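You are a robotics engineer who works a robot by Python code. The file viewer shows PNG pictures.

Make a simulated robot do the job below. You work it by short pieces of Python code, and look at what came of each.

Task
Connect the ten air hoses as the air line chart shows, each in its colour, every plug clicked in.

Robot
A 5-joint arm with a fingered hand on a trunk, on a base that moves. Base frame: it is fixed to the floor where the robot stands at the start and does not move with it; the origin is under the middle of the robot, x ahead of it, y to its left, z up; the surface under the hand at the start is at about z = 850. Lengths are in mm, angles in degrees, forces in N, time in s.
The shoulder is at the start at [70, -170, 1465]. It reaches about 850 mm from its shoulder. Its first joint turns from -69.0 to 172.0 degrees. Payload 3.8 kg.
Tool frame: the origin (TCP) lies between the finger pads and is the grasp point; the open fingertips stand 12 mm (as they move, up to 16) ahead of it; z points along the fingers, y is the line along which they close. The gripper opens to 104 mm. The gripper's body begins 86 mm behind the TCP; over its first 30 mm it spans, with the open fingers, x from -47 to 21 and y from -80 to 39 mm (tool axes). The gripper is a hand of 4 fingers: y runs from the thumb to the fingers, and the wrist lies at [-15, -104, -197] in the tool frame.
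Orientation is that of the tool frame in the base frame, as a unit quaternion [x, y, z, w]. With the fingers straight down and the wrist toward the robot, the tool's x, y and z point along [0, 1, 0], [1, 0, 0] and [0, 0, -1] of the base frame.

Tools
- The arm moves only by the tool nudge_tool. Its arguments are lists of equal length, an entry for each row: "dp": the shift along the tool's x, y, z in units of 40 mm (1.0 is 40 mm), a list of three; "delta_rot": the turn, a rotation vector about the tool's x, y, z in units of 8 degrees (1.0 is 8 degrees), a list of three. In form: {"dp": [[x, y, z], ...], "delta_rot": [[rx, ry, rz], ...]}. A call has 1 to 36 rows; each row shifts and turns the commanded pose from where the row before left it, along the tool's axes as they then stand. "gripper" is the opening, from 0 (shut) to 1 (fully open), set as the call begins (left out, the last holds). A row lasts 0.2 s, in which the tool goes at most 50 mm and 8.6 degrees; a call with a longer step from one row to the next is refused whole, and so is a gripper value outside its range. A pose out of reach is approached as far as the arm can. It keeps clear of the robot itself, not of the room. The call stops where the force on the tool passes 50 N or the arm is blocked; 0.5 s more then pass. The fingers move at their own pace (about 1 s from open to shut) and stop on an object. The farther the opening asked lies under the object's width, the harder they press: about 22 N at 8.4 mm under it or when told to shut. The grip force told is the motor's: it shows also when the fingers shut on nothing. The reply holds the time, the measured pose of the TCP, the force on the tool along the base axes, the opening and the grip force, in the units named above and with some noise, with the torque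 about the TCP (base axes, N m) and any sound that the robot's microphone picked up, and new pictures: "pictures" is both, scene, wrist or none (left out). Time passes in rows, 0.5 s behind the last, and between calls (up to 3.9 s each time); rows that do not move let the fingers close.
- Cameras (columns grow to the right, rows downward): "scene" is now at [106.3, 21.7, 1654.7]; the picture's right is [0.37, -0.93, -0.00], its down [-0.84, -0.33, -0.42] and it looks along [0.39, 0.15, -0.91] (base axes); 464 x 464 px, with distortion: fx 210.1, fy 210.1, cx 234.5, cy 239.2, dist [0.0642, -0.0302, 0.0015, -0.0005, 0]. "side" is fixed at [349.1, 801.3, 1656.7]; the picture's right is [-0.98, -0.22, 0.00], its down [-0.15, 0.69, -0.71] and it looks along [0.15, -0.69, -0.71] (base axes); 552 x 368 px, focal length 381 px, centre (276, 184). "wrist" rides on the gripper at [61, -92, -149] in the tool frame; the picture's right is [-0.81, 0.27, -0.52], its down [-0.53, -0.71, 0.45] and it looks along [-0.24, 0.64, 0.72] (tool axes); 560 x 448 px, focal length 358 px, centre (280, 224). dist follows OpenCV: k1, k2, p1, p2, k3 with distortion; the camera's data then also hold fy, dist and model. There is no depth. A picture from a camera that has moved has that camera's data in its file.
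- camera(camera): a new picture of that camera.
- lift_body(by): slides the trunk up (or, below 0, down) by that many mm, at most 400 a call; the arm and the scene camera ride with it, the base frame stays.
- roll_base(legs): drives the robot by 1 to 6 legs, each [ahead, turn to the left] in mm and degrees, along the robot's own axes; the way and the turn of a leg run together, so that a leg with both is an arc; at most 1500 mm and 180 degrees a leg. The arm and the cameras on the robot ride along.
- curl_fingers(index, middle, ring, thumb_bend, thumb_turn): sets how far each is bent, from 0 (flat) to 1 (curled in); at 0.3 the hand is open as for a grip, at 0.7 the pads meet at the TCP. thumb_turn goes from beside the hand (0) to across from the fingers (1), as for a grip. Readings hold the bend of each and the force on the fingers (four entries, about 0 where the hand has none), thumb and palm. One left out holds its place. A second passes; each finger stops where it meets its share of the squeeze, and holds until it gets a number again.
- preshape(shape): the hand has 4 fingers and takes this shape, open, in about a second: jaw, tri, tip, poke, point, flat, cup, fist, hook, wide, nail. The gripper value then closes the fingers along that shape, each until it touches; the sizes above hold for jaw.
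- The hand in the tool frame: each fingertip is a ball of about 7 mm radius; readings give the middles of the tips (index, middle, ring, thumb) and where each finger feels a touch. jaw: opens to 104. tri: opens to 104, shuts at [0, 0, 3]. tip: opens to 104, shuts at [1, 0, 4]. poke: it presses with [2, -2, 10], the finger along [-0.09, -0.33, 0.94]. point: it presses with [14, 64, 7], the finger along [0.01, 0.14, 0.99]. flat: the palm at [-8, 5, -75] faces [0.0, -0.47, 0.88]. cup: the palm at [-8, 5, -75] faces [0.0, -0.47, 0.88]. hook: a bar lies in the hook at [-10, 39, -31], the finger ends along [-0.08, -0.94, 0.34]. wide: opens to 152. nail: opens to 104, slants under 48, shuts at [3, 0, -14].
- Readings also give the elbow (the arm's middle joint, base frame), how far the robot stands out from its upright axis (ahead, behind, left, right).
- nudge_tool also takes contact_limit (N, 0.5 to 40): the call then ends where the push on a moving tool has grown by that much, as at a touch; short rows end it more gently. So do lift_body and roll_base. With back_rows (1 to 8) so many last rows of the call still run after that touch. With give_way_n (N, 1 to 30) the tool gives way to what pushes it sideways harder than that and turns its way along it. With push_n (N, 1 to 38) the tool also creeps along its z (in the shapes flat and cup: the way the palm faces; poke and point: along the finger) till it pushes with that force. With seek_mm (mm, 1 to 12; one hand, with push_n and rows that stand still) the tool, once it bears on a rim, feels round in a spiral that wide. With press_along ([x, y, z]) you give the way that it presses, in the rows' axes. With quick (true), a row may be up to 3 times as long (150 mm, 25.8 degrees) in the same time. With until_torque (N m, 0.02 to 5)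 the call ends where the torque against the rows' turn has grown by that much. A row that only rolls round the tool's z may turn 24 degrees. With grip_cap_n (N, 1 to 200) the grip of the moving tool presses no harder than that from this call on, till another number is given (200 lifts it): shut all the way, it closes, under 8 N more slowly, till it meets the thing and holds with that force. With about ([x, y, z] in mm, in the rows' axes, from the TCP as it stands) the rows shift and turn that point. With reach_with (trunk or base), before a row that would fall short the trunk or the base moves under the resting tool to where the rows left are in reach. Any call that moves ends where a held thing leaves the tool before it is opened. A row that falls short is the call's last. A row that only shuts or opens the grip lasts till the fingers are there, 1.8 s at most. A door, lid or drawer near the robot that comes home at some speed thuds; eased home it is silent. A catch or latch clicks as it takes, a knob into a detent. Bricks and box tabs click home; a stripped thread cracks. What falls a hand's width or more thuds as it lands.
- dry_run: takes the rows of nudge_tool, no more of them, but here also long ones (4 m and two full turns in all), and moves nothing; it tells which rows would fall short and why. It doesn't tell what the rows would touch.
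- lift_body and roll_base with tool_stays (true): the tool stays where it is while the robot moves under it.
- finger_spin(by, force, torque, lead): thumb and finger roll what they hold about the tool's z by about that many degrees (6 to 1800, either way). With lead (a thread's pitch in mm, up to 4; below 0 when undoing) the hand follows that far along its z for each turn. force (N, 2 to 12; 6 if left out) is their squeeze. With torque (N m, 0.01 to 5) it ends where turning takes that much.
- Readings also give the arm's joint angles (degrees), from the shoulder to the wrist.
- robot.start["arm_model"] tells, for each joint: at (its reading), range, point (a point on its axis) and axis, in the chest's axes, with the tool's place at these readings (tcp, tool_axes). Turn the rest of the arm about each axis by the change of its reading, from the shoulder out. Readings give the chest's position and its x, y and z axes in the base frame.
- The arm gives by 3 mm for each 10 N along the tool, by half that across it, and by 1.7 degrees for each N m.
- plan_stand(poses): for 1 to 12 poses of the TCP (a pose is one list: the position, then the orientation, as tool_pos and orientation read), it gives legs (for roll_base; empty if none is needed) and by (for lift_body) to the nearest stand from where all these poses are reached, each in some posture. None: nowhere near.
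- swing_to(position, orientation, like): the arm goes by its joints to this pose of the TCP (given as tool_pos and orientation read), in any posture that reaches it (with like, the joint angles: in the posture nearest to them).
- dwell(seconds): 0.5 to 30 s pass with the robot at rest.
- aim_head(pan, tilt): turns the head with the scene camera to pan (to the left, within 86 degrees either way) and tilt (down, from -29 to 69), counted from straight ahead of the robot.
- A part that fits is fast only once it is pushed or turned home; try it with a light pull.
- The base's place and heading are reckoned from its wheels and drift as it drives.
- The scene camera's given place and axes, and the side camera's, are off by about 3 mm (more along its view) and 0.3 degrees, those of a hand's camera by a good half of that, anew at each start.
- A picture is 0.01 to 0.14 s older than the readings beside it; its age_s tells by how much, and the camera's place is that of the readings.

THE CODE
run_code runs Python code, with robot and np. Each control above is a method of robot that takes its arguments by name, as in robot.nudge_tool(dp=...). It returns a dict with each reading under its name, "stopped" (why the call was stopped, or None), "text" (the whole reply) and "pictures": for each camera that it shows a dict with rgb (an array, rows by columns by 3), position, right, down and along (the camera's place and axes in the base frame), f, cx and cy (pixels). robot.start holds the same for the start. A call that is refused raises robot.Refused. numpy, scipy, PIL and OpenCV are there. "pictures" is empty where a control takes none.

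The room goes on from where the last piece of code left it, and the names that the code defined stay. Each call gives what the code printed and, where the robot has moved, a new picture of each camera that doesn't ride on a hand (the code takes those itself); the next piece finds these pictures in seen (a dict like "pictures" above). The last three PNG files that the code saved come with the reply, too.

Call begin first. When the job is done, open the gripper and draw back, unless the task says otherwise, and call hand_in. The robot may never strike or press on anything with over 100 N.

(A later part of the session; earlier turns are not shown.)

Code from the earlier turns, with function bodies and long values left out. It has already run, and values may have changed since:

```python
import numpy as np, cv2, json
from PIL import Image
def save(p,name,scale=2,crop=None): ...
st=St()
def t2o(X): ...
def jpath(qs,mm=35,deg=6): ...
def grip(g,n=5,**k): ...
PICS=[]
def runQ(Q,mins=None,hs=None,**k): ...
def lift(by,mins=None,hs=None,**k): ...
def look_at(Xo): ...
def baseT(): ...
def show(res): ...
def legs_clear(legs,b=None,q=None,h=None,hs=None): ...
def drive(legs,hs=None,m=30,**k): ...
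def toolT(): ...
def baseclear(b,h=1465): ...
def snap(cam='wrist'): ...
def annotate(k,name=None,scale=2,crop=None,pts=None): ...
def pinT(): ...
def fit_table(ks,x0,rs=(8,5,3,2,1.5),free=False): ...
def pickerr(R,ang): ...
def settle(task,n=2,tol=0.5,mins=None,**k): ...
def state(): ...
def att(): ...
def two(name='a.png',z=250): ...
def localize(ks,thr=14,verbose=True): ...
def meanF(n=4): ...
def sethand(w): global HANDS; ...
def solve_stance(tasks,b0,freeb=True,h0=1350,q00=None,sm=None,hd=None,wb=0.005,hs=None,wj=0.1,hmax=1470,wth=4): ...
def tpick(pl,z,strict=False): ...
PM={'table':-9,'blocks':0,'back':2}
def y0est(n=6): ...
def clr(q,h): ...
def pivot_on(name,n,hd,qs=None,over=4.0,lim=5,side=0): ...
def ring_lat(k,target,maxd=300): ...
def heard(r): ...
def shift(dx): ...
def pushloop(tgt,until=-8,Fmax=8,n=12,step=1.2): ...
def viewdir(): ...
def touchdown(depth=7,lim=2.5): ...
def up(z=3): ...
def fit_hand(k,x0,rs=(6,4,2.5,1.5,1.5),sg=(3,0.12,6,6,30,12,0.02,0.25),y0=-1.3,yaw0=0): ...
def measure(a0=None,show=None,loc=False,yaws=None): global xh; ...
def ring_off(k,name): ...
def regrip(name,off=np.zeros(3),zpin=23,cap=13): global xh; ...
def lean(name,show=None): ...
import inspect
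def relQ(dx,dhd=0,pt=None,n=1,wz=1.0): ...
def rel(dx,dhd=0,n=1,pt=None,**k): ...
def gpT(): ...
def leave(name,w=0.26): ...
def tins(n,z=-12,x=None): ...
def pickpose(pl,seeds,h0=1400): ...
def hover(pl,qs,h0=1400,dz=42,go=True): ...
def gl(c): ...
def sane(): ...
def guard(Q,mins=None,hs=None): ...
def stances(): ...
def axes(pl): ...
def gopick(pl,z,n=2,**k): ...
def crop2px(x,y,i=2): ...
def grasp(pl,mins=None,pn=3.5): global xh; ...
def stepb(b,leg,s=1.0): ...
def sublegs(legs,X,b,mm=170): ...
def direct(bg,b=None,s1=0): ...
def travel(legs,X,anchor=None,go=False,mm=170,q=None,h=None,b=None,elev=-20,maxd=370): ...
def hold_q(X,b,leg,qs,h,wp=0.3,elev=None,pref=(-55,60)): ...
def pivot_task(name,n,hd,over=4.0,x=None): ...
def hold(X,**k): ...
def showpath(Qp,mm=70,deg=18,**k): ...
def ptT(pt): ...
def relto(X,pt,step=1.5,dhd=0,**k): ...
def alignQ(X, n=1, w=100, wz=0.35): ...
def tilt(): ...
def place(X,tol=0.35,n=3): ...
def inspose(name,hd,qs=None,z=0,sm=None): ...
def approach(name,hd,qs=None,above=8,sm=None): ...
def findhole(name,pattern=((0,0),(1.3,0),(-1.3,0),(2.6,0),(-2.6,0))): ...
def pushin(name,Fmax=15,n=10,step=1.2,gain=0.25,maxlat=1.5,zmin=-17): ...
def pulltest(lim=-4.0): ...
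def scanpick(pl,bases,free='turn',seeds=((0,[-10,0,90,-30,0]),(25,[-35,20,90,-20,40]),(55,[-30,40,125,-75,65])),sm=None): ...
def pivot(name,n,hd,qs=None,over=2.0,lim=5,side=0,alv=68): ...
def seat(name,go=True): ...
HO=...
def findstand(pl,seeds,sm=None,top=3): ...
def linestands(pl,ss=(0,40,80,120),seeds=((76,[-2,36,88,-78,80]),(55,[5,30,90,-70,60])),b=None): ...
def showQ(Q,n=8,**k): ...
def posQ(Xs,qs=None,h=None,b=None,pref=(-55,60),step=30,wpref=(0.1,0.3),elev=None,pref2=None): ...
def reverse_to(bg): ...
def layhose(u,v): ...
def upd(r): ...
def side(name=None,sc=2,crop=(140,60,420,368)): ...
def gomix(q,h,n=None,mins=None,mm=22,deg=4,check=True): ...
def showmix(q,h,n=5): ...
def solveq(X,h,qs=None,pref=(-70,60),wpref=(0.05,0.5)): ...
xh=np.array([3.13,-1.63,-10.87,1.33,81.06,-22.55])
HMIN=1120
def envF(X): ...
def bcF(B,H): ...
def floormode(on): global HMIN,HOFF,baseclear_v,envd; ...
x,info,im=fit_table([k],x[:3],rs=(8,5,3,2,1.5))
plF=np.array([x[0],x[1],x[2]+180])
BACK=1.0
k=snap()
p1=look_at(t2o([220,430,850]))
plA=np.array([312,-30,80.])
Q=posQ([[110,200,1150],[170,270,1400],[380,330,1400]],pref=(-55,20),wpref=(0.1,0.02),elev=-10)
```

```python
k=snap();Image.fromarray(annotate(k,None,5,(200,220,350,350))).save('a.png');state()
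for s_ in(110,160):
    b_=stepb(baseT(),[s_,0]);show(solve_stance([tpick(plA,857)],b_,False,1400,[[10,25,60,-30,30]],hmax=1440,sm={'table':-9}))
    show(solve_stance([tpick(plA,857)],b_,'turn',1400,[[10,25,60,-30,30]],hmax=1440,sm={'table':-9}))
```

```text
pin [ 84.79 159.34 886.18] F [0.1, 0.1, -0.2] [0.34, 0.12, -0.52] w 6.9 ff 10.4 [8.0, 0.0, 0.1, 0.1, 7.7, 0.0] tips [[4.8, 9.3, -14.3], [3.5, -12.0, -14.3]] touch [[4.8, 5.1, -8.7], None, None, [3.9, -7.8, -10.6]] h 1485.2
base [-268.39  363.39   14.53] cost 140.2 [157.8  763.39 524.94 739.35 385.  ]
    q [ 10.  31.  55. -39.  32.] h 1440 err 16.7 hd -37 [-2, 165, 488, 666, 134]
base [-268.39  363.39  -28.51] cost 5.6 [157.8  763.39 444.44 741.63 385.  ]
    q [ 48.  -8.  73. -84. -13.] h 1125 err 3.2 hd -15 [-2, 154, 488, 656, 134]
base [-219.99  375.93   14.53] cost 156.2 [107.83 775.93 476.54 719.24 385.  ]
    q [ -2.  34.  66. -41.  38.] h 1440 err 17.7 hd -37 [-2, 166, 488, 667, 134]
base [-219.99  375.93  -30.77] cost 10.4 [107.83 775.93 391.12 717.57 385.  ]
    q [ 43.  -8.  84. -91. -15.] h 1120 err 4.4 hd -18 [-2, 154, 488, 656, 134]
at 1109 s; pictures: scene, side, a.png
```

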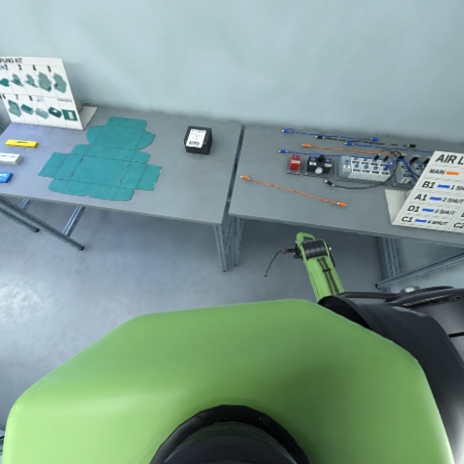

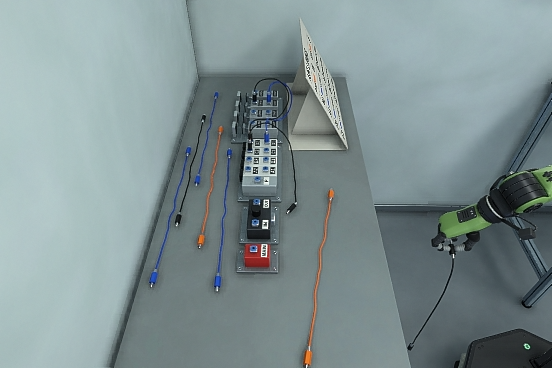

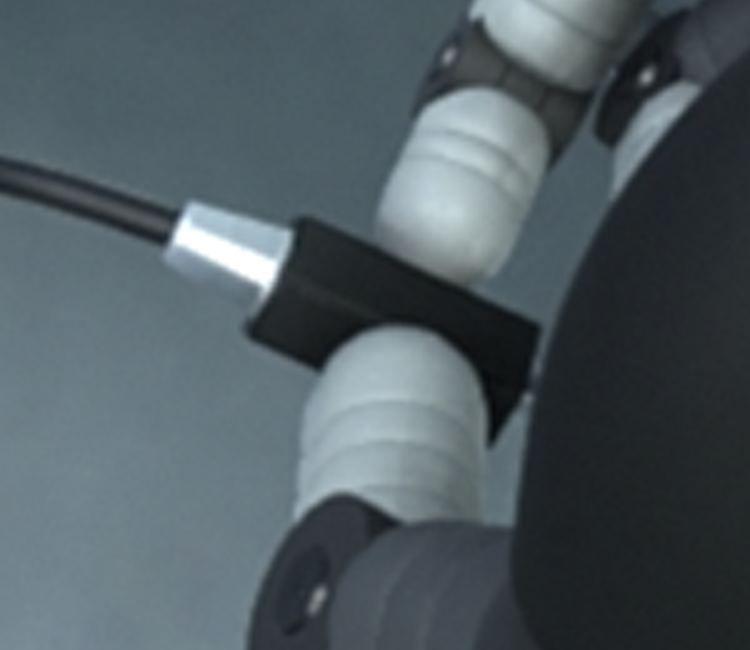

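```python
QH0=np.array([52,5,122,-55,0.])
Q=posQ([[110,200,1150],[150,260,1400]],pref=(-45,10),wpref=(0.2,0.2));showQ(Q,5);showpath([Q[-1],QH0],150,30)
bL=np.array([-215,150,44.]);lg=direct(bL);print(lg,legs_clear(lg,q=QH0))
show(solve_stance([tpick(plA,857)],bL,False,1400,[[-40,45,100,-50,80]],hmax=1440,sm={'table':-9}))
show(solve_stance([tpick(plA,857)],bL,'turn',1400,[[-40,45,100,-50,80]],hmax=1440,sm={'table':-9}))
```

```text
[-10.  15.  90. -52.  27.] [ 85. 159. 886.] stem [ 0.1  1.  -0. ] hd -9 [110, 389, 713, 778, 360]
[-18.  20. 114. -50.  23.] [  96.  177. 1004.] stem [-0.1  1.  -0. ] hd 2 [194, 437, 708, 739, 392]
[-23.  34. 132. -39.  18.] [ 110.  200. 1150.] stem [-0.4  0.9 -0.3] hd 16 [316, 506, 713, 662, 468]
[-19.  61. 138. -21.  14.] [ 133.  233. 1289.] stem [-0.5  0.6 -0.7] hd 38 [432, 551, 709, 575, 539]
[ -6.  64. 138. -14.  14.] [ 150.  260. 1400.] stem [-0.4  0.5 -0.8] hd 45 [514, 570, 692, 579, 603]
[ -6.  64. 138. -14.  14.] [ 150.  260. 1400.] 45 [514, 570, 692, 579, 603]
[  1.  56. 136. -19.  12.] [ 181.  246. 1433.] 38 [518, 560, 663, 605, 610]
[  9.  49. 134. -24.  10.] [ 206.  235. 1464.] 31 [509, 544, 637, 637, 621]
[ 16.  42. 132. -29.   9.] [ 227.  228. 1493.] 24 [476, 527, 616, 676, 634]
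[ 23.  34. 130. -34.   7.] [ 244.  229. 1522.] 18 [449, 518, 599, 719, 627]
[ 30.  27. 128. -40.   5.] [ 257.  237. 1551.] 14 [430, 520, 586, 765, 600]
[ 38.  20. 126. -45.   3.] [ 265.  254. 1583.] 11 [423, 533, 577, 814, 583]
[ 45.  12. 124. -50.   2.] [ 268.  280. 1618.] 11 [428, 557, 575, 860, 580]
[ 52.   5. 122. -55.   0.] [ 262.  312. 1656.] 12 [446, 591, 580, 860, 588]
[[0.0, -63.8165181824762], [245.10737447728664, 0.0], [0.0, 93.28803128546889]] {'table': 397.37495278574727, 'chart': 332.0154954452905, 'back': 416.99141724477056, 'right': 294.6644836877989, 'blocks': 455.86623291449007, 'base': 119.46128145894494}
base [-215.  150.   44.] cost 0.0 [121.05 550.   408.08 626.12 385.  ]
    q [-46.  58. 105. -50. 101.] h 1372 err 0.0 hd -10 [-2, 152, 488, 478, 134]
base [-215.    150.     43.24] cost 0.0 [121.05 550.   409.65 623.99 385.  ]
    q [-42.  54. 103. -49.  95.] h 1383 err 0.0 hd -10 [-2, 152, 488, 481, 134]
at 1109 s; pictures: none, as the robot has not moved
```

```python
runQ(jpath(list(Q)+[QH0],22,5));state();drive(lg);state()
Q=posQ([[380,380,1480],[385,330,1390]],pref=(-55,20),wpref=(0.1,0.1));showQ(Q,6)
runQ(jpath(list(Q),18,4));upd(robot.dwell(seconds=2));k=snap();localize([k]);pb,sb=two('a.png',330);print(att());state()
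```

```text
pin [ 261.88  313.26 1656.17] F [0.2, 0.1, -0.1] None w 6.7 ff 9.9 [8.2, 0.1, 0.0, 0.1, 8.1, 0.1] tips [[4.8, 9.3, -14.3], [2.8, -12.8, -15.1]] touch [[1.9, 4.4, -8.8], None, None, [4.4, -8.0, -10.9]] h 1483.6
t 1129.5 stop None | T [ 361.98  456.03 1654.22] q [ 52.3   4.7 122.  -55.2  -0.2] h 1482.8 F [0.4, 0.1, -0.2] w 6.5 ff 10.6 
   base [-213.18  145.1    44.83]
  pin [ 349.54  448.84 1655.98] F [0.4, 0.1, -0.2] None w 6.5 ff 10.6 [7.7, 0.1, 0.1, 0.1, 7.3, 0.1] tips [[4.8, 9.3, -14.3], [2.8, -12.8, -15.1]] touch [[2.9, 4.4, -9.0], None, None, [5.5, -8.4, -9.2]] h 1482.8
[ 52.   5. 122. -55.  -0.] [ 350.  449. 1656.] stem [-0.7  0.8 -0.1] hd 42 [398, 525, 490, 749, 471]
[ 45.   9. 126. -55.   3.] [ 358.  429. 1606.] stem [-0.6  0.8 -0.1] hd 41 [364, 482, 482, 749, 445]
[ 35.  16. 129. -49.   7.] [ 367.  410. 1555.] stem [-0.6  0.8 -0.1] hd 41 [333, 426, 474, 749, 421]
[ 21.  29. 129. -39.  15.] [ 380.  380. 1480.] stem [-0.6  0.8 -0.2] hd 45 [319, 342, 462, 735, 409]
[ 12.  41. 129. -33.  20.] [ 383.  355. 1435.] stem [-0.6  0.7 -0.4] hd 49 [340, 296, 460, 656, 426]
[  3.  54. 130. -30.  22.] [ 385.  330. 1390.] stem [-0.6  0.6 -0.5] hd 52 [383, 278, 458, 593, 455]
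localize: too few 0
{'pin': [385.5, 329.7, 1389.5], 'elev': -40, 'azim': 103, 'hd': 52}
  pin [ 385.5   329.66 1389.45] F [-0.4, 0.1, -0.1] None w 6.8 ff 10.2 [8.5, 0.0, 0.0, 0.0, 8.7, 0.1] tips [[4.8, 9.3, -14.3], [5.2, -14.0, -15.1]] touch [[4.2, 4.3, -9.3], None, None, [3.6, -8.4, -9.4]] h 1482.8
at 1141 s; pictures: scene, side, a.png
```

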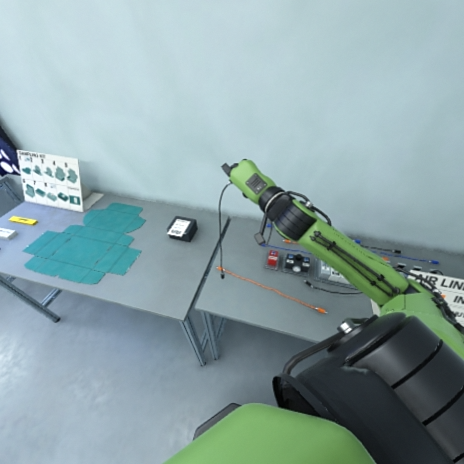

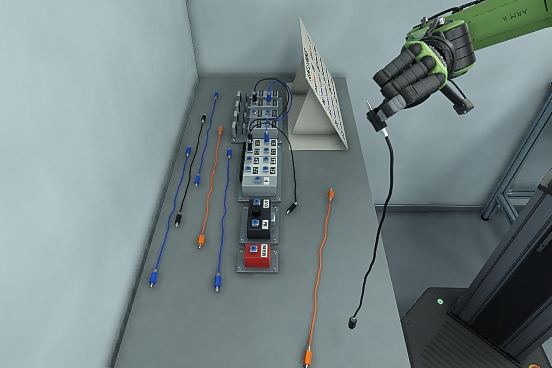

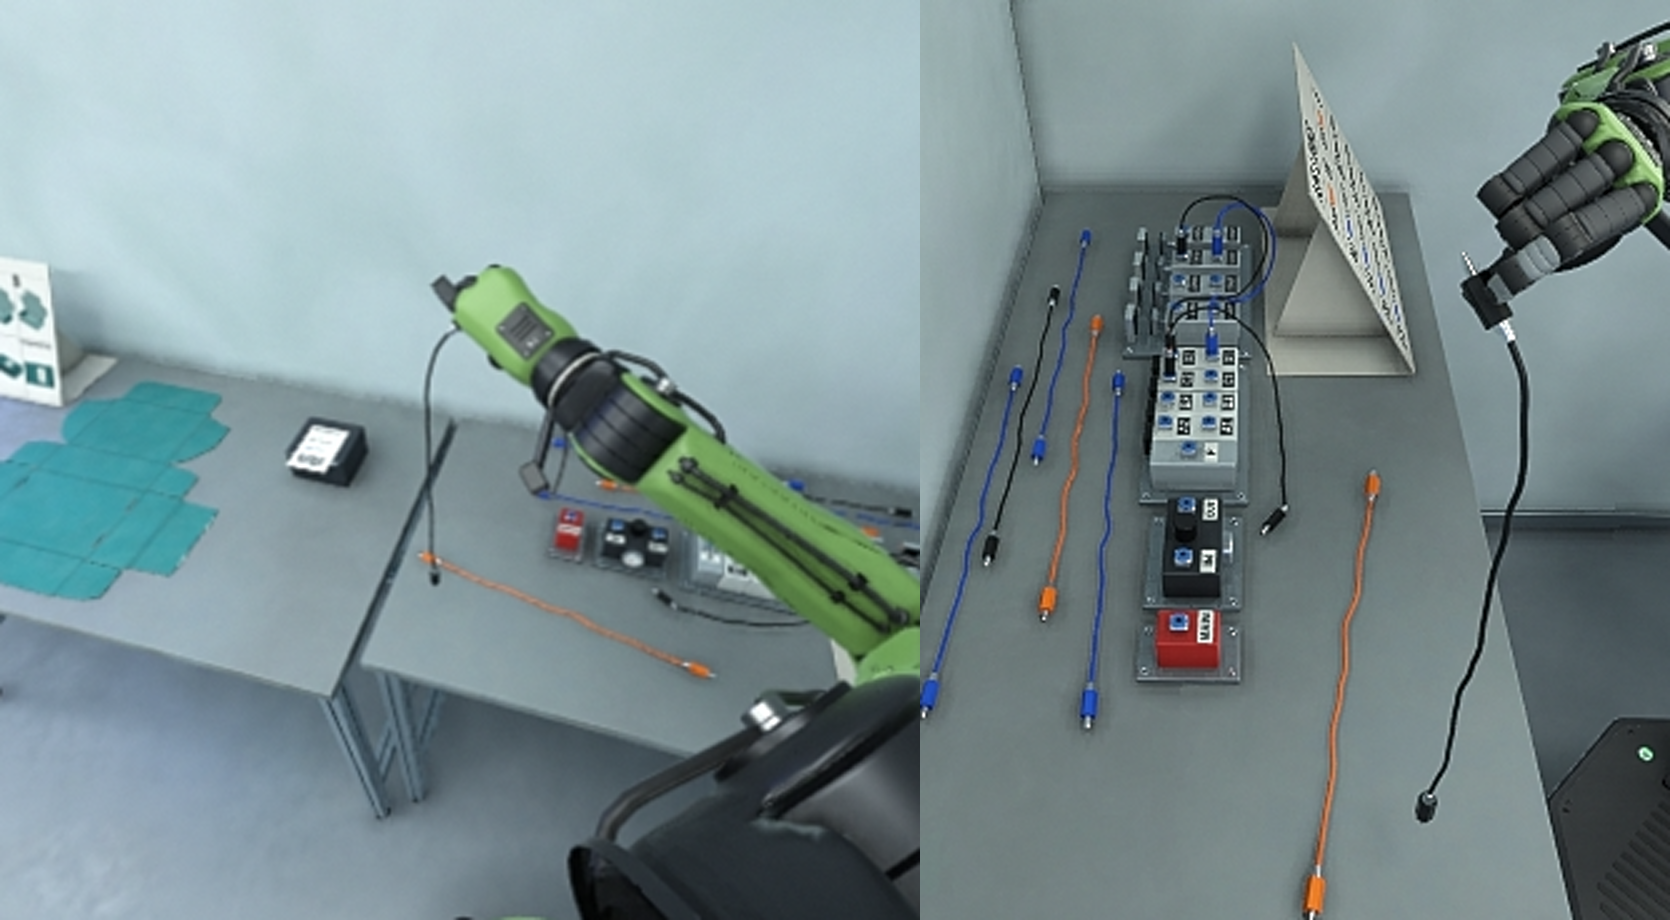

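```python
Q=posQ([[400,335,1325],[398,280,1292],[390,210,1262]],pref=(-50,40),wpref=(0.1,0.1),step=15);runQ(jpath(list(Q),16,4));i1=side();upd(robot.dwell(seconds=2));i2=side()
Image.fromarray(np.hstack([i1,i2])).save('a.png');state()
```

```text
pin [ 391.17  210.41 1261.3 ] F [-0.4, -0.3, -0.7] [0.01, 0.04, -0.11] w 5.5 ff 9.6 [8.3, 0.1, 0.0, 0.0, 8.4, 0.0] tips [[4.8, 9.3, -14.3], [5.2, -14.0, -15.1]] touch [[5.8, 4.2, -8.9], None, None, [4.2, -8.3, -10.4]] h 1482.8
at 1149 s; pictures: scene, side, a.png
```

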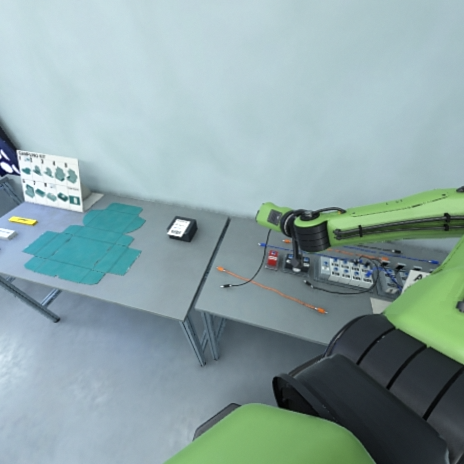

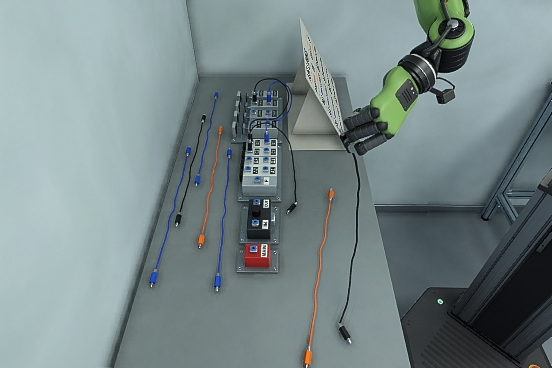

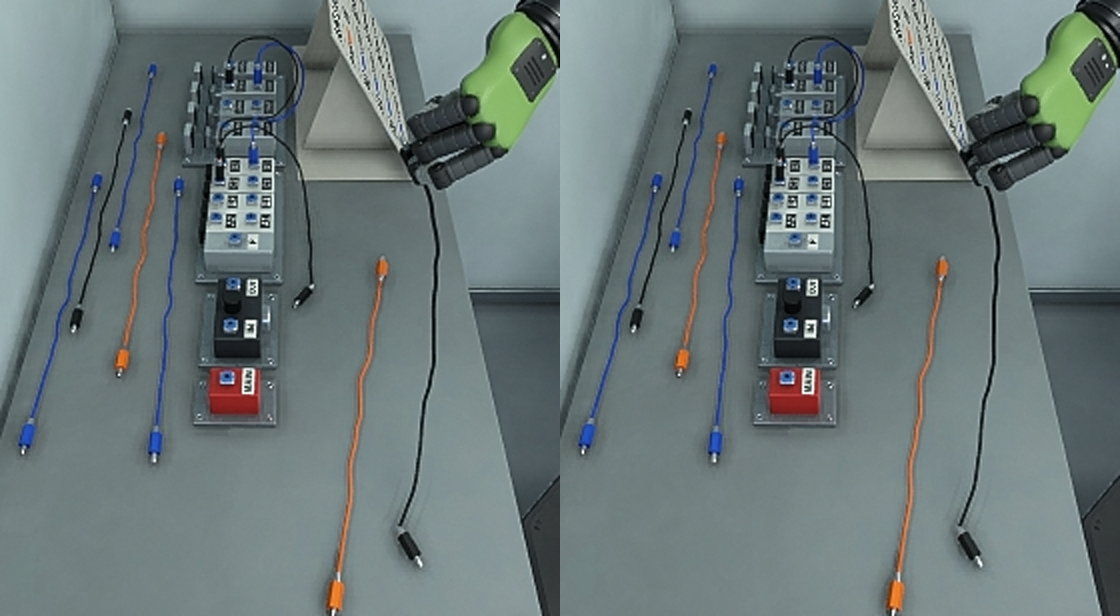

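```python
plA=np.array([316,-90,84.]);o=pickpose(plA,[[-46,58,105,-50,101]],1372);print(o);showmix(o['q'],o['h']+30,6)
gomix(o['q'],o['h']+30,n=4,mins={'table':15,'blocks':30,'chart':30});state();i1=side()
r=gopick(plA,853,20,contact_limit=2.5);state();grip(0.22,6);sethand(23);lift(50,mins=PM);i2=side()
Image.fromarray(np.hstack([i1,i2])).save('a.png')
```

```text
{'q': array([-48.88,  58.71,  95.65, -41.87, 100.88]), 'h': np.float64(1396.481668481853), 'err': np.float64(6.546366498081371), 'hd': np.float64(-14.52804284977593), 'cl': {'table': -2, 'chart': 97, 'back': 482, 'right': 472, 'blocks': 128}}
[-28.  96. 134. -53.  40.] 1483 [ 391.  210. 1261.] 35 [403, 382, 448, 549, 376]
[-31.  90. 128. -51.  50.] 1473 [ 406.  176. 1200.] 29 [340, 343, 422, 535, 309]
[-35.  84. 121. -49.  60.] 1464 [ 412.  135. 1135.] 23 [275, 306, 407, 521, 244]
[-38.  78. 115. -47.  71.] 1455 [ 406.   86. 1069.] 15 [209, 273, 407, 507, 187]
[-42.  71. 108. -46.  81.] 1445 [ 389.   32. 1004.] 7 [145, 228, 418, 494, 142]
[-45.  65. 102. -44.  91.] 1436 [359. -28. 943.] -3 [84, 165, 442, 482, 123]
[-49.  59.  96. -42. 101.] 1426 [316. -92. 887.] -15 [28, 95, 484, 472, 137]
t 1161.0 stop the held thing left the tool; the commanded pose is now the measured one | T [313.19 -95.82 873.72] q [-48.9  58.7  95.8 -42.2 100.8] h 1428.1 F [1.0, -0.3, -0.7] w 0.0 ff 7.9 
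   >> ['stopped: the held thing left the tool; the commanded pose is now the measured one']
  pin [314.53 -92.2  888.42] F [1.0, -0.3, -0.7] None w 0.0 ff 7.9 [0.1, 0.1, 0.0, 0.1, 0.0, 0.0] tips [[4.1, 6.1, -12.9], [1.6, -5.8, -14.9]] touch None h 1428.1
  pin [315.61 -91.29 868.8 ] F [-0.1, 0.1, 0.7] None w 0.0 ff 10.1 [0.0, 0.1, 0.1, 0.0, 0.0, 0.0] tips [[3.5, 4.1, -13.7], [0.8, -6.1, -16.1]] touch None h 1428.1
at 1167 s; pictures: scene, side, a.png
```

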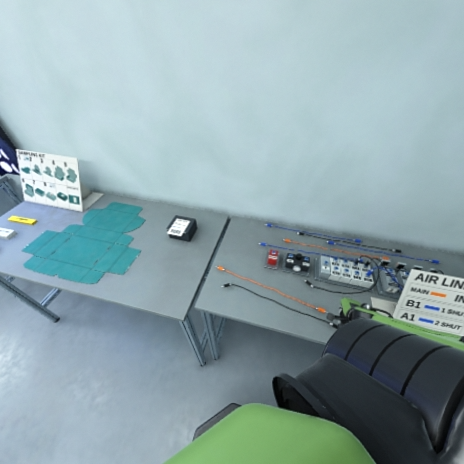

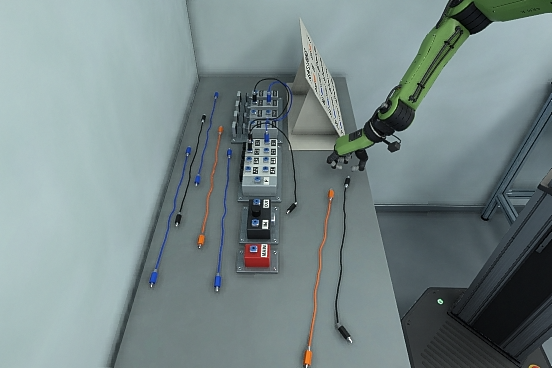

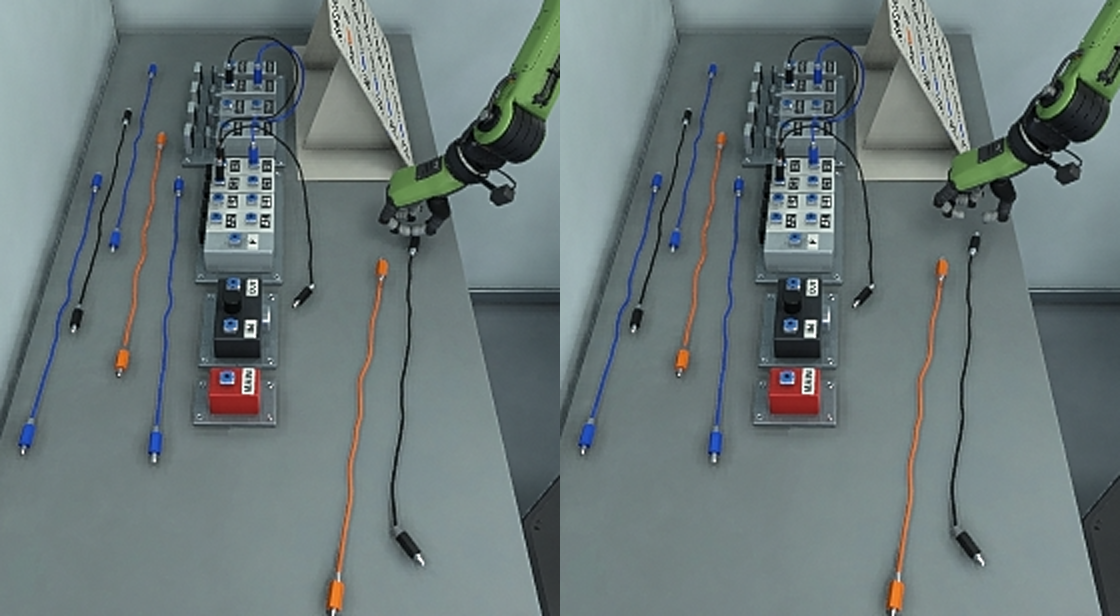

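```python
lift(1485-st.cp[2]);sethand(21)
for n_ in('Bb1','Bo'):
    print(n_)
    for s_ in(60,110,150):
        b_=stepb(baseT(),[s_,0])
        for fr in(False,'turn'):
            res=solve_stance([tpick(HO[n_],857)],b_,fr,1350,[[10,30,60,-50,50]],hmax=1440,sm={'table':-9,'blocks':-6},wth=1);o=res[1][0];print(s_,res[0].round(),round(res[2],1),o['q'].round(),round(o['h']),round(o['err'],1),round(o['hd']),list(o['cl'].values()),baseclear(res[0],o['h']).min().round())
```

```text
Bb1
60 [-171.  187.   45.] 2.7 [ 51.  29.  14. -35.  28.] 1329 1.7 -3 [-1, 382, 148, 790, 4] 154.0
60 [-171.  187.   37.] 0.0 [ 50.  23.  32. -50.  24.] 1274 0.0 0 [-1, 350, 148, 769, 3] 154.0
110 [-135.  223.   45.] 5.0 [ 44.  28.  11. -27.  31.] 1398 2.6 -4 [-1, 399, 148, 826, 4] 104.0
110 [-135.  223.   34.] 0.0 [ 42.  20.  35. -45.  25.] 1336 0.0 0 [-1, 358, 148, 793, 3] 104.0
150 [-107.  251.   45.] 6.6 [ 38.  28.  12. -22.  34.] 1440 3.1 -5 [-1, 409, 148, 854, 4] 64.0
150 [-107.  251.   29.] 0.0 [ 36.  17.  45. -47.  23.] 1351 0.0 0 [-1, 357, 148, 811, 3] 64.0
Bo
60 [-171.  187.   45.] 45.2 [ 63.  40.  10. -45.  17.] 1208 9.3 -16 [-1, 320, 89, 790, 18] 128.0
60 [-171.  187.   32.] 5.0 [ 77.  28.  10. -51.   8.] 1120 2.5 -4 [-1, 289, 90, 754, 17] 40.0
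110 [-135.  223.   45.] 82.1 [ 51.  39.  10. -37.  24.] 1305 12.7 -21 [-1, 340, 90, 825, 17] 104.0
110 [-135.  223.   17.] 1.0 [ 73.  14.  20. -57.   5.] 1120 1.0 -2 [-1, 284, 90, 753, 17] 40.0
150 [-107.  251.   45.] 104.5 [ 43.  39.  10. -31.  29.] 1357 14.3 -23 [-1, 354, 90, 826, 17] 64.0
150 [-107.  251.    8.] 0.1 [ 70.   6.  27. -60.   3.] 1120 0.3 0 [-1, 286, 90, 764, 17] 40.0
at 1168 s; pictures: scene, side
```

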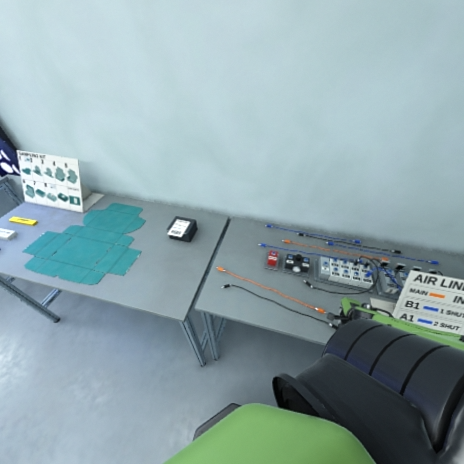

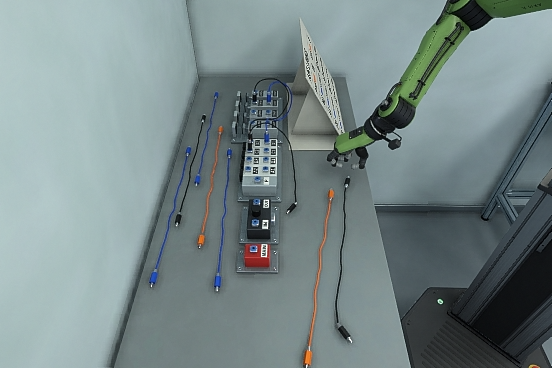

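```python
hold([420,60,1100]);drive([[110,0],[0,33-baseT()[2]]]);k=snap();localize([k]);grip(0.24,3);sethand(25)
q,h=hover(HO['Bb1'],[42,20,35,-45,25],1336,dz=75,go=False);showmix(q,h+75,5);gomix(q,h+75,n=2);lift(-25,mins=PM)
k=snap();localize([k]);x,info,im=fit_table([k],HO['Bb1'],rs=(14,10,6,3,2,1.5));print(x,info['inl']);annotate(k,'a.png',1.5);Image.fromarray(im).save('b.png');state()
```

```text
hold [-36.  75. 114. -55.  61.] [ 420.   60. 1100.] 199
t 1172.9 stop None | T [ 471.1    -0.04 1087.62] q [-35.7  74.2 113.6 -54.6  60.5] h 1484.6 F [0.3, -0.8, 0.4] w 23.0 ff 0.1 
   base [-134.2   225.41   32.43]
localize n 9 shift [ 1.29  4.48  0.03 -0.12] rms 0.07 dz -0.11
final [ 42.06  19.08  36.05 -45.15  23.8 ] 1336 {'al': 90.0, 'tilt': 0.0, 'yaw': 0.3} {'table': -1, 'chart': 359, 'back': 147, 'right': 797, 'blocks': 3} err 0.0
[-36.  74. 114. -55.  60.] 1485 [ 468.   11. 1100.] -6 [239, 225, 339, 516, 180]
[-20.  63.  98. -53.  53.] 1470 [ 536.  -33. 1082.] -16 [220, 193, 268, 538, 164]
[ -5.  52.  83. -51.  46.] 1455 [ 579.  -44. 1039.] -22 [176, 190, 223, 588, 116]
[ 11.  41.  67. -49.  38.] 1440 [610.  -0. 982.] -22 [121, 216, 189, 661, 64]
[ 27.  30.  52. -47.  31.] 1426 [635. 103. 938.] -15 [79, 283, 162, 749, 21]
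[ 42.  19.  36. -45.  24.] 1411 [647. 251. 932.] 0 [73, 372, 148, 796, 51]
localize: too few 0
[647.86 247.28  91.3  856.28  -0.02   0.47] 0.93
  pin [648.33 251.44 906.74] F [-0.8, -0.4, 0.2] [0.53, 0.11, -0.29] w 23.8 ff 0.1 [0.1, 0.0, 0.1, 0.0, 0.0, 0.0] tips [[1.0, 19.7, -14.5], [1.9, -19.5, -13.8]] touch None h 1385.9
at 1183 s; pictures: scene, side, a.png, b.png
```

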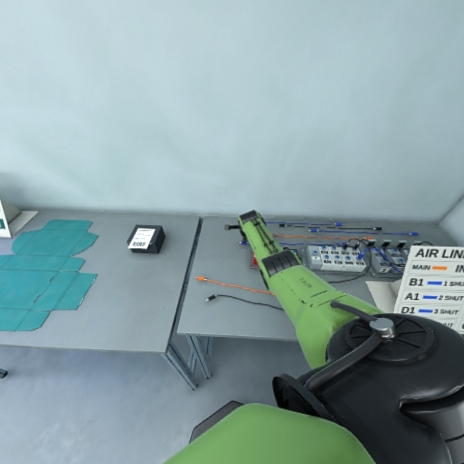

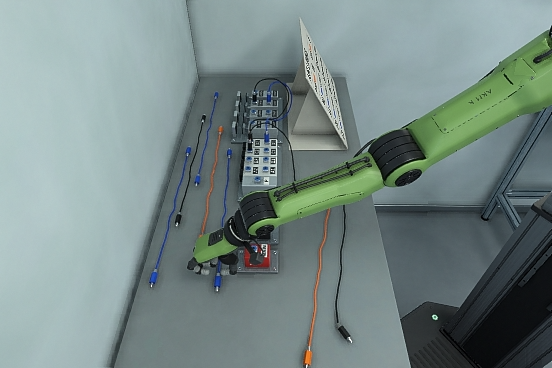

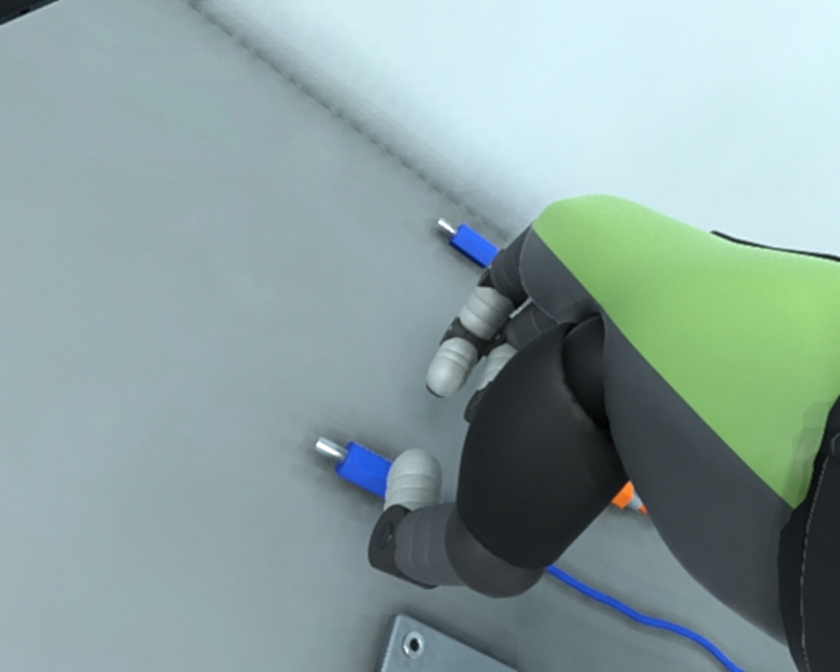

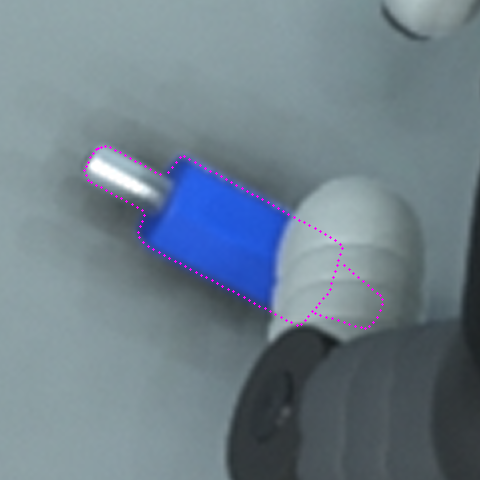

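```python
PM['blocks']=-3;im=grasp(x[:3]);PM['blocks']=0;Image.fromarray(im).save('a.png');lift(1485-st.cp[2])
Q=posQ([[675,340,1150],[665,400,1400]],pref=(-45,50),wpref=(0.1,0.1));showQ(Q,6)
runQ(jpath(list(Q),20,5),mins={'back':50});upd(robot.dwell(seconds=1));side('b.png');state()
Q=posQ([[480,400,1400]],pref=(-50,50),wpref=(0.1,0.1));showQ(Q,4)
```

```text
err [-0.26  0.07  0.16] {'al': 90.5, 'tilt': -0.0, 'yaw': -0.4}
  pin [648.94 247.03 859.11] F [-0.9, 0.9, 2.4] None w 23.8 ff 0.1 [2.3, 0.0, 0.0, 0.1, 0.1, 0.1] tips [[2.1, 18.7, -14.7], [2.0, -21.0, -15.4]] touch [[5.8, 15.0, -6.1], None, None, None] h 1353.2
Traceback (most recent call last):
  File "code190", line 1, in <module>
    PM['blocks']=-3;im=grasp(x[:3]);PM['blocks']=0;Image.fromarray(im).save('a.png');lift(1485-st.cp[2])
                       ~~~~~^^^^^^^
Exception: touched high
at 1189 s; pictures: scene, side
```

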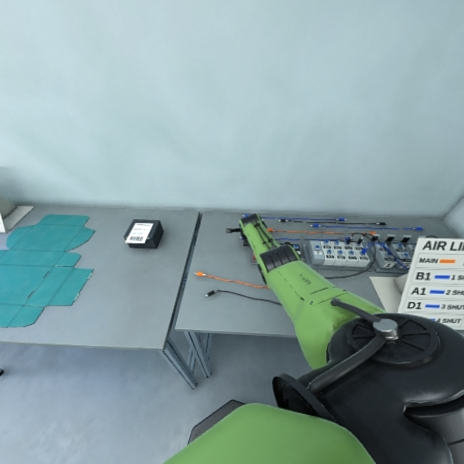

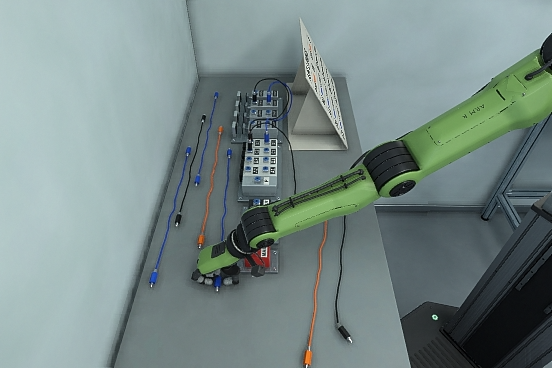

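```python
def finish_grasp(pl,pn=3.5):
    global xh
    r=grip(0.0,8,grip_cap_n=5,push_n=pn);state();sethand(10)
    lift(14,mins=PM);grip(0,4,grip_cap_n=10);state()
    if st.r['finger forces'][0]<5 or st.r['width']<4: raise Exception('bad grip')
    k=snap();xh,info,im=fit_hand(k,[2.6+BACK,-1.3,-14,-2,90,0],y0=y0est(4));print(xh,info['inl']);return im
def grasp(pl,mins=None,pn=3.5):
    mins=mins or PM
    gopick(pl,pinT()[2],max(1,int(np.linalg.norm(pinT()[:2]-pl[:2])/12)))
    dz=min(st.cp[2]+HOFF-HMIN-5,pinT()[2]-870)
    if dz>1: lift(-dz,mins=mins)
    gopick(pl,867,1);e=settle(tpick(pl,867),mins=mins);print('err',e[:3],{k:round(float(v),1) for k,v in pickerr(toolT()[1],pl[2]).items()})
    r=gopick(pl,853,14,contact_limit=3.0);state();t=(st.r['touch'] or [None]*4)[0]
    if pinT()[2]>858.8 and not(pinT()[2]<861 and t is not None and t[2]>-8 and t[1]<20): raise Exception('touched high')
    return finish_grasp(pl,pn)
im=finish_grasp(x[:3]);PM['blocks']=0;Image.fromarray(im).save('a.png');lift(1485-st.cp[2])
Q=posQ([[675,340,1150],[665,400,1400]],pref=(-45,50),wpref=(0.1,0.1));showQ(Q,6)
runQ(jpath(list(Q),20,5),mins={'back':50});upd(robot.dwell(seconds=1));side('b.png');state()
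Q=posQ([[480,400,1400]],pref=(-50,50),wpref=(0.1,0.1));showQ(Q,4)
```

```text
pin [647.84 247.34 857.56] F [-0.4, -1.5, 3.8] [-0.33, -0.47, 3.26] w 11.5 ff 4.8 [6.7, 0.1, 0.0, 0.0, 5.2, 0.0] tips [[2.9, 10.7, -14.6], [3.1, -14.1, -15.2]] touch [[4.1, 9.4, -11.3], None, None, [3.1, -8.1, -14.7]] h 1353.2
  pin [646.83 247.52 867.78] F [0.1, 0.1, 0.3] [0.28, 0.3, -0.18] w 8.6 ff 9.9 [8.9, 0.0, 0.1, 0.0, 8.1, 0.1] tips [[3.4, 10.1, -13.8], [1.6, -13.8, -15.0]] touch [[2.9, 6.5, -13.8], None, None, [1.4, -9.5, -13.1]] h 1363.9
[  2.77  -0.91 -11.29  -5.34  93.47  47.33] 0.92
[ 45.  19.  26. -38.  22.] [647. 248. 990.] stem [-0.  1. -0.] hd 1 [131, 392, 153, 798, 90]
[ 51.  18.  33. -53.  25.] [ 659.  288. 1058.] stem [0. 1. 0.] hd 2 [199, 421, 139, 798, 167]
[ 57.  16.  35. -62.  30.] [ 671.  327. 1127.] stem [0.1 1.  0.1] hd 5 [267, 446, 127, 798, 243]
[ 71.  15.  30. -75.  36.] [ 672.  360. 1233.] stem [0.2 1.  0.2] hd 9 [372, 494, 123, 798, 348]
[ 78.  14.  30. -83.  42.] [ 668.  380. 1317.] stem [0.3 0.9 0.2] hd 14 [455, 525, 127, 798, 426]
[ 86.  12.  30. -87.  43.] [ 665.  400. 1400.] stem [0.3 0.9 0.3] hd 19 [539, 549, 132, 798, 492]
  pin [ 664.59  398.73 1401.52] F [-0.1, -0.1, 0.7] [0.22, -0.02, -0.1] w 7.3 ff 9.2 [7.5, 0.0, 0.2, 0.0, 7.5, 0.0] tips [[3.3, 10.5, -13.6], [2.7, -14.3, -14.7]] touch [[2.7, 5.1, -15.3], None, None, [2.8, -8.3, -12.1]] h 1486.5
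[ 86.  12.  31. -88.  44.] [ 665.  399. 1402.] stem [0.3 0.9 0.3] hd 19 [540, 548, 133, 798, 494]
[ 89.  10.  27. -99.  28.] [ 612.  399. 1401.] stem [0.1 1.  0.1] hd 22 [538, 562, 172, 798, 491]
[  96.    6.   12. -108.   -4.] [ 535.  401. 1400.] stem [-0.5  0.9  0. ] hd 129 [532, 583, 230, 798, 474]
[  96.    2.   10. -108.  -31.] [ 513.  420. 1394.] stem [-0.9  0.5  0. ] hd -154 [524, 588, 256, 798, 455]
at 1205 s; pictures: scene, side, a.png, b.png
```

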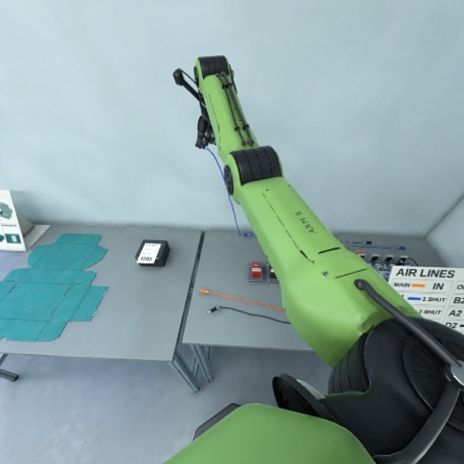

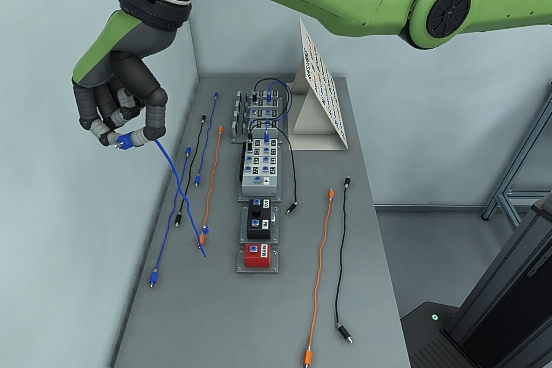

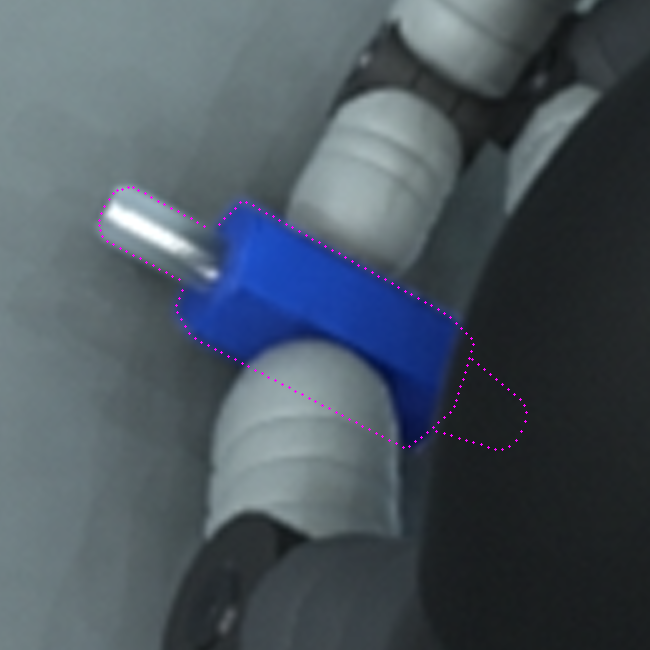

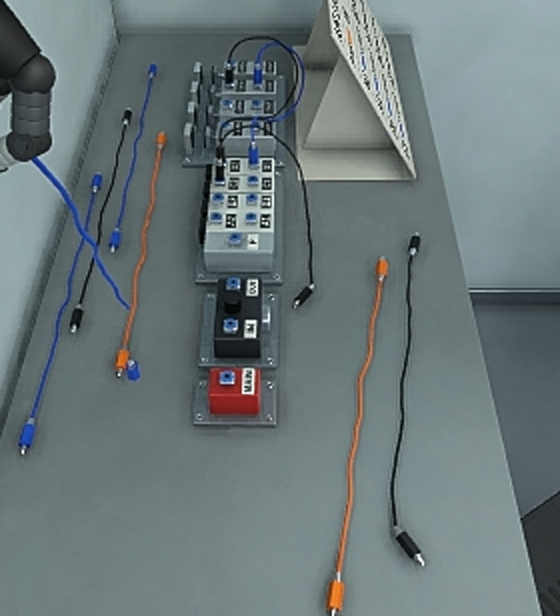

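```python
ims=[]
for i in range(4):
    r=upd(robot.dwell(seconds=0.7));ims.append(side(sc=2.5,crop=(100,110,280,350)));print(r['time_s'],r['force'],r['finger forces'],r['width'],r['touch'])
Image.fromarray(np.hstack(ims)).save('a.png')
```

```text
1209.9 [0.1, -0.7, -0.3] [7.5, 0.1, 0.0, 0.0, 7.5, 0.0] 7.2 [[2.5, 4.9, -15.0], None, None, [4.1, -7.7, -14.5]]
1211.3 [-0.4, -0.4, -0.2] [7.6, 0.1, 0.0, 0.0, 7.5, 0.0] 7.2 [[2.6, 5.2, -15.7], None, None, [2.6, -8.3, -13.9]]
1212.7 [0.2, 0.2, -0.2] [7.7, 0.0, 0.0, 0.0, 7.5, 0.1] 7.2 [[2.6, 4.7, -15.1], None, None, [3.3, -7.9, -13.9]]
1213.6 [0.1, 0.9, -1.8] [7.6, 0.0, 0.0, 0.1, 7.5, 0.0] 7.2 [[2.9, 4.9, -15.5], None, None, [3.1, -8.9, -13.6]]
at 1214 s; pictures: scene, side, a.png
```

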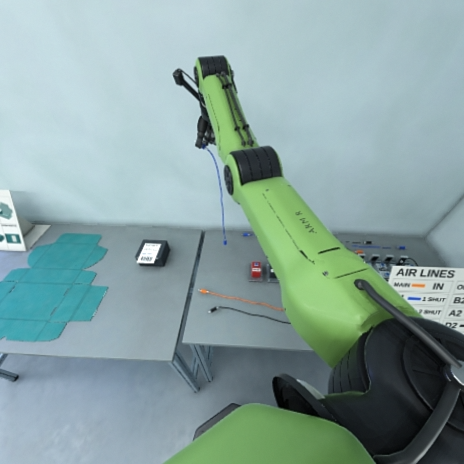

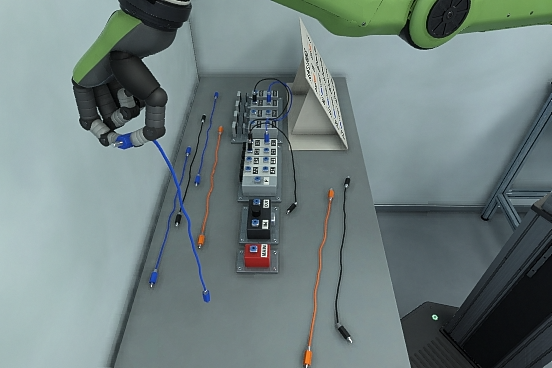

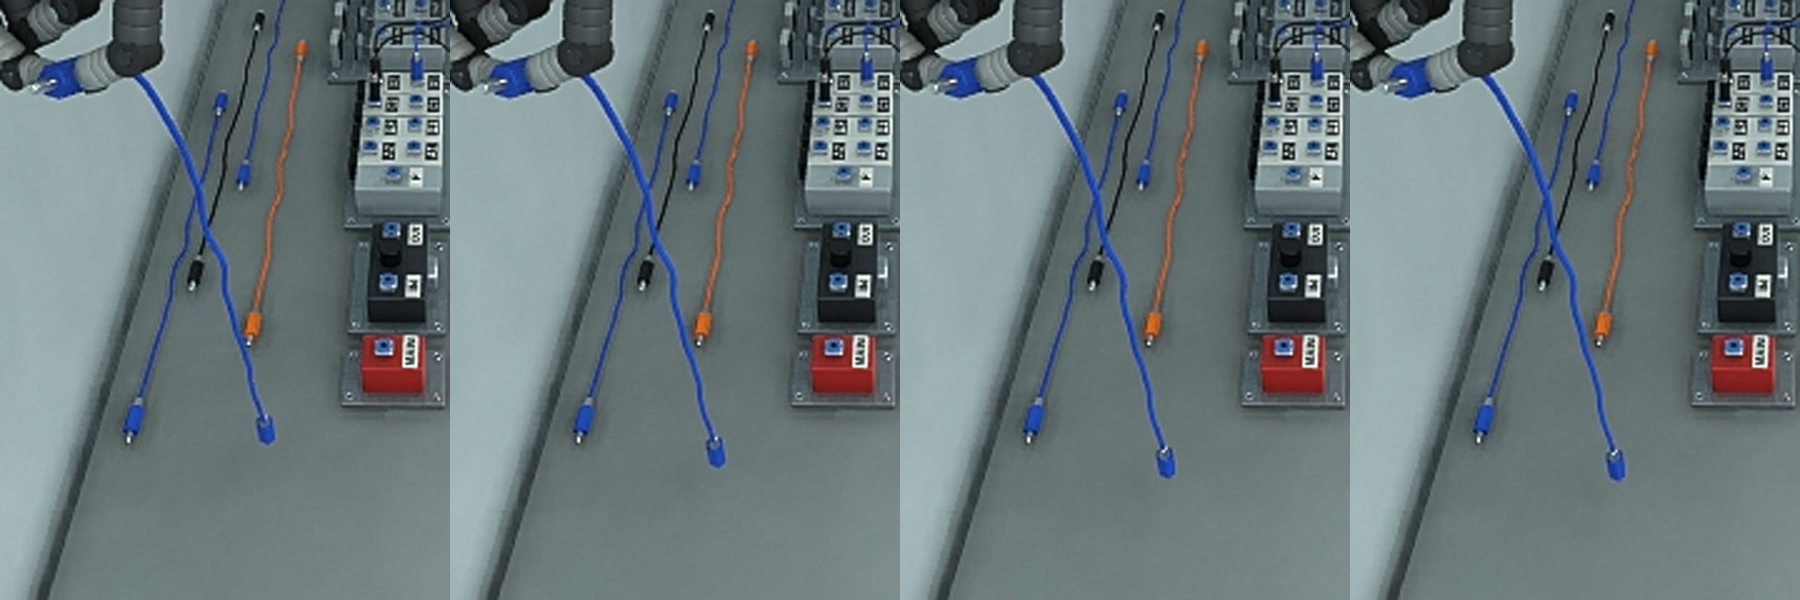

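```python
q1=solveq([450,400,1400],1485,qs=[28,15,118,-55,40],pref=(-55,40),wpref=(0.1,0.1));showpath([st.q,q1],60,20)
Q=posQ([[450,385,1335],[450,320,1302],[445,240,1275]],qs=q1,pref=(-60,60),wpref=(0.1,0.1),step=15);showQ(Q,6)
```

```text
[ 86.  12.  31. -88.  44.] [ 665.  399. 1401.] 19 [540, 548, 133, 798, 493]
[ 80.  12.  38. -85.  43.] [ 675.  406. 1390.] 18 [530, 535, 124, 798, 481]
[ 75.  12.  46. -81.  43.] [ 680.  412. 1380.] 18 [521, 521, 120, 798, 470]
[ 69.  12.  54. -78.  43.] [ 681.  418. 1372.] 18 [491, 505, 121, 798, 459]
[ 64.  11.  61. -75.  43.] [ 677.  422. 1365.] 19 [461, 490, 127, 798, 450]
[ 58.  11.  69. -72.  43.] [ 669.  426. 1360.] 20 [432, 475, 137, 798, 433]
[ 53.  11.  77. -69.  43.] [ 655.  429. 1358.] 21 [404, 462, 153, 798, 415]
[ 48.  10.  84. -66.  42.] [ 638.  431. 1357.] 22 [378, 451, 173, 798, 400]
[ 42.  10.  92. -63.  42.] [ 616.  431. 1358.] 23 [354, 441, 198, 798, 390]
[ 37.  10.  99. -60.  42.] [ 589.  429. 1362.] 25 [331, 433, 227, 798, 384]
[ 31.  10. 107. -56.  42.] [ 559.  425. 1368.] 27 [312, 426, 260, 798, 384]
[ 26.   9. 115. -53.  42.] [ 526.  419. 1377.] 28 [296, 420, 296, 798, 386]
[ 21.   9. 122. -50.  41.] [ 489.  411. 1388.] 30 [285, 416, 334, 798, 392]
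[ 15.   9. 130. -47.  41.] [ 450.  400. 1401.] 32 [279, 413, 374, 798, 402]
[ 15.   9. 130. -47.  41.] [ 450.  400. 1401.] stem [-0.5  0.7  0.5] hd 32 [279, 413, 374, 798, 402]
[  9.  12. 127. -37.  46.] [ 450.  391. 1362.] stem [-0.5  0.6  0.6] hd 33 [278, 394, 372, 792, 411]
[  5.  17. 128. -39.  50.] [ 450.  372. 1328.] stem [-0.5  0.7  0.6] hd 32 [281, 372, 372, 758, 410]
[ -3.  34. 129. -35.  57.] [ 450.  320. 1302.] stem [-0.5  0.8  0.4] hd 35 [315, 309, 371, 655, 385]
[-11.  54. 130. -31.  62.] [ 448.  280. 1288.] stem [-0.6  0.8  0.2] hd 39 [387, 286, 372, 573, 374]
[-21.  83. 131. -32.  64.] [ 445.  240. 1275.] stem [-0.7  0.7 -0.3] hd 42 [405, 331, 376, 532, 367]
at 1214 s; pictures: none, as the robot has not moved
```

```python
runQ(jpath([st.q,[53,10,86,-68,42],q1],18,4));upd(robot.dwell(seconds=2));i0=side()
Q=posQ([[440,385,1335],[440,320,1302],[438,240,1272]],pref=(-55,65),wpref=(0.1,0.1),step=15);runQ(jpath(list(Q),14,4));i1=side();upd(robot.dwell(seconds=2.5));i2=side()
Image.fromarray(np.hstack([i0,i1,i2])).save('a.png');state()
```

```text
pin [ 437.52  240.02 1272.7 ] F [-0.3, 0.9, 0.1] [0.15, 0.13, -0.22] w 7.6 ff 10.0 [8.6, 0.0, 0.0, 0.0, 8.5, 0.0] tips [[4.7, 9.0, -14.0], [4.0, -13.7, -15.0]] touch [[4.4, 4.6, -12.8], None, None, [3.9, -7.8, -14.1]] h 1488.6
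at 1234 s; pictures: scene, side, a.png
```

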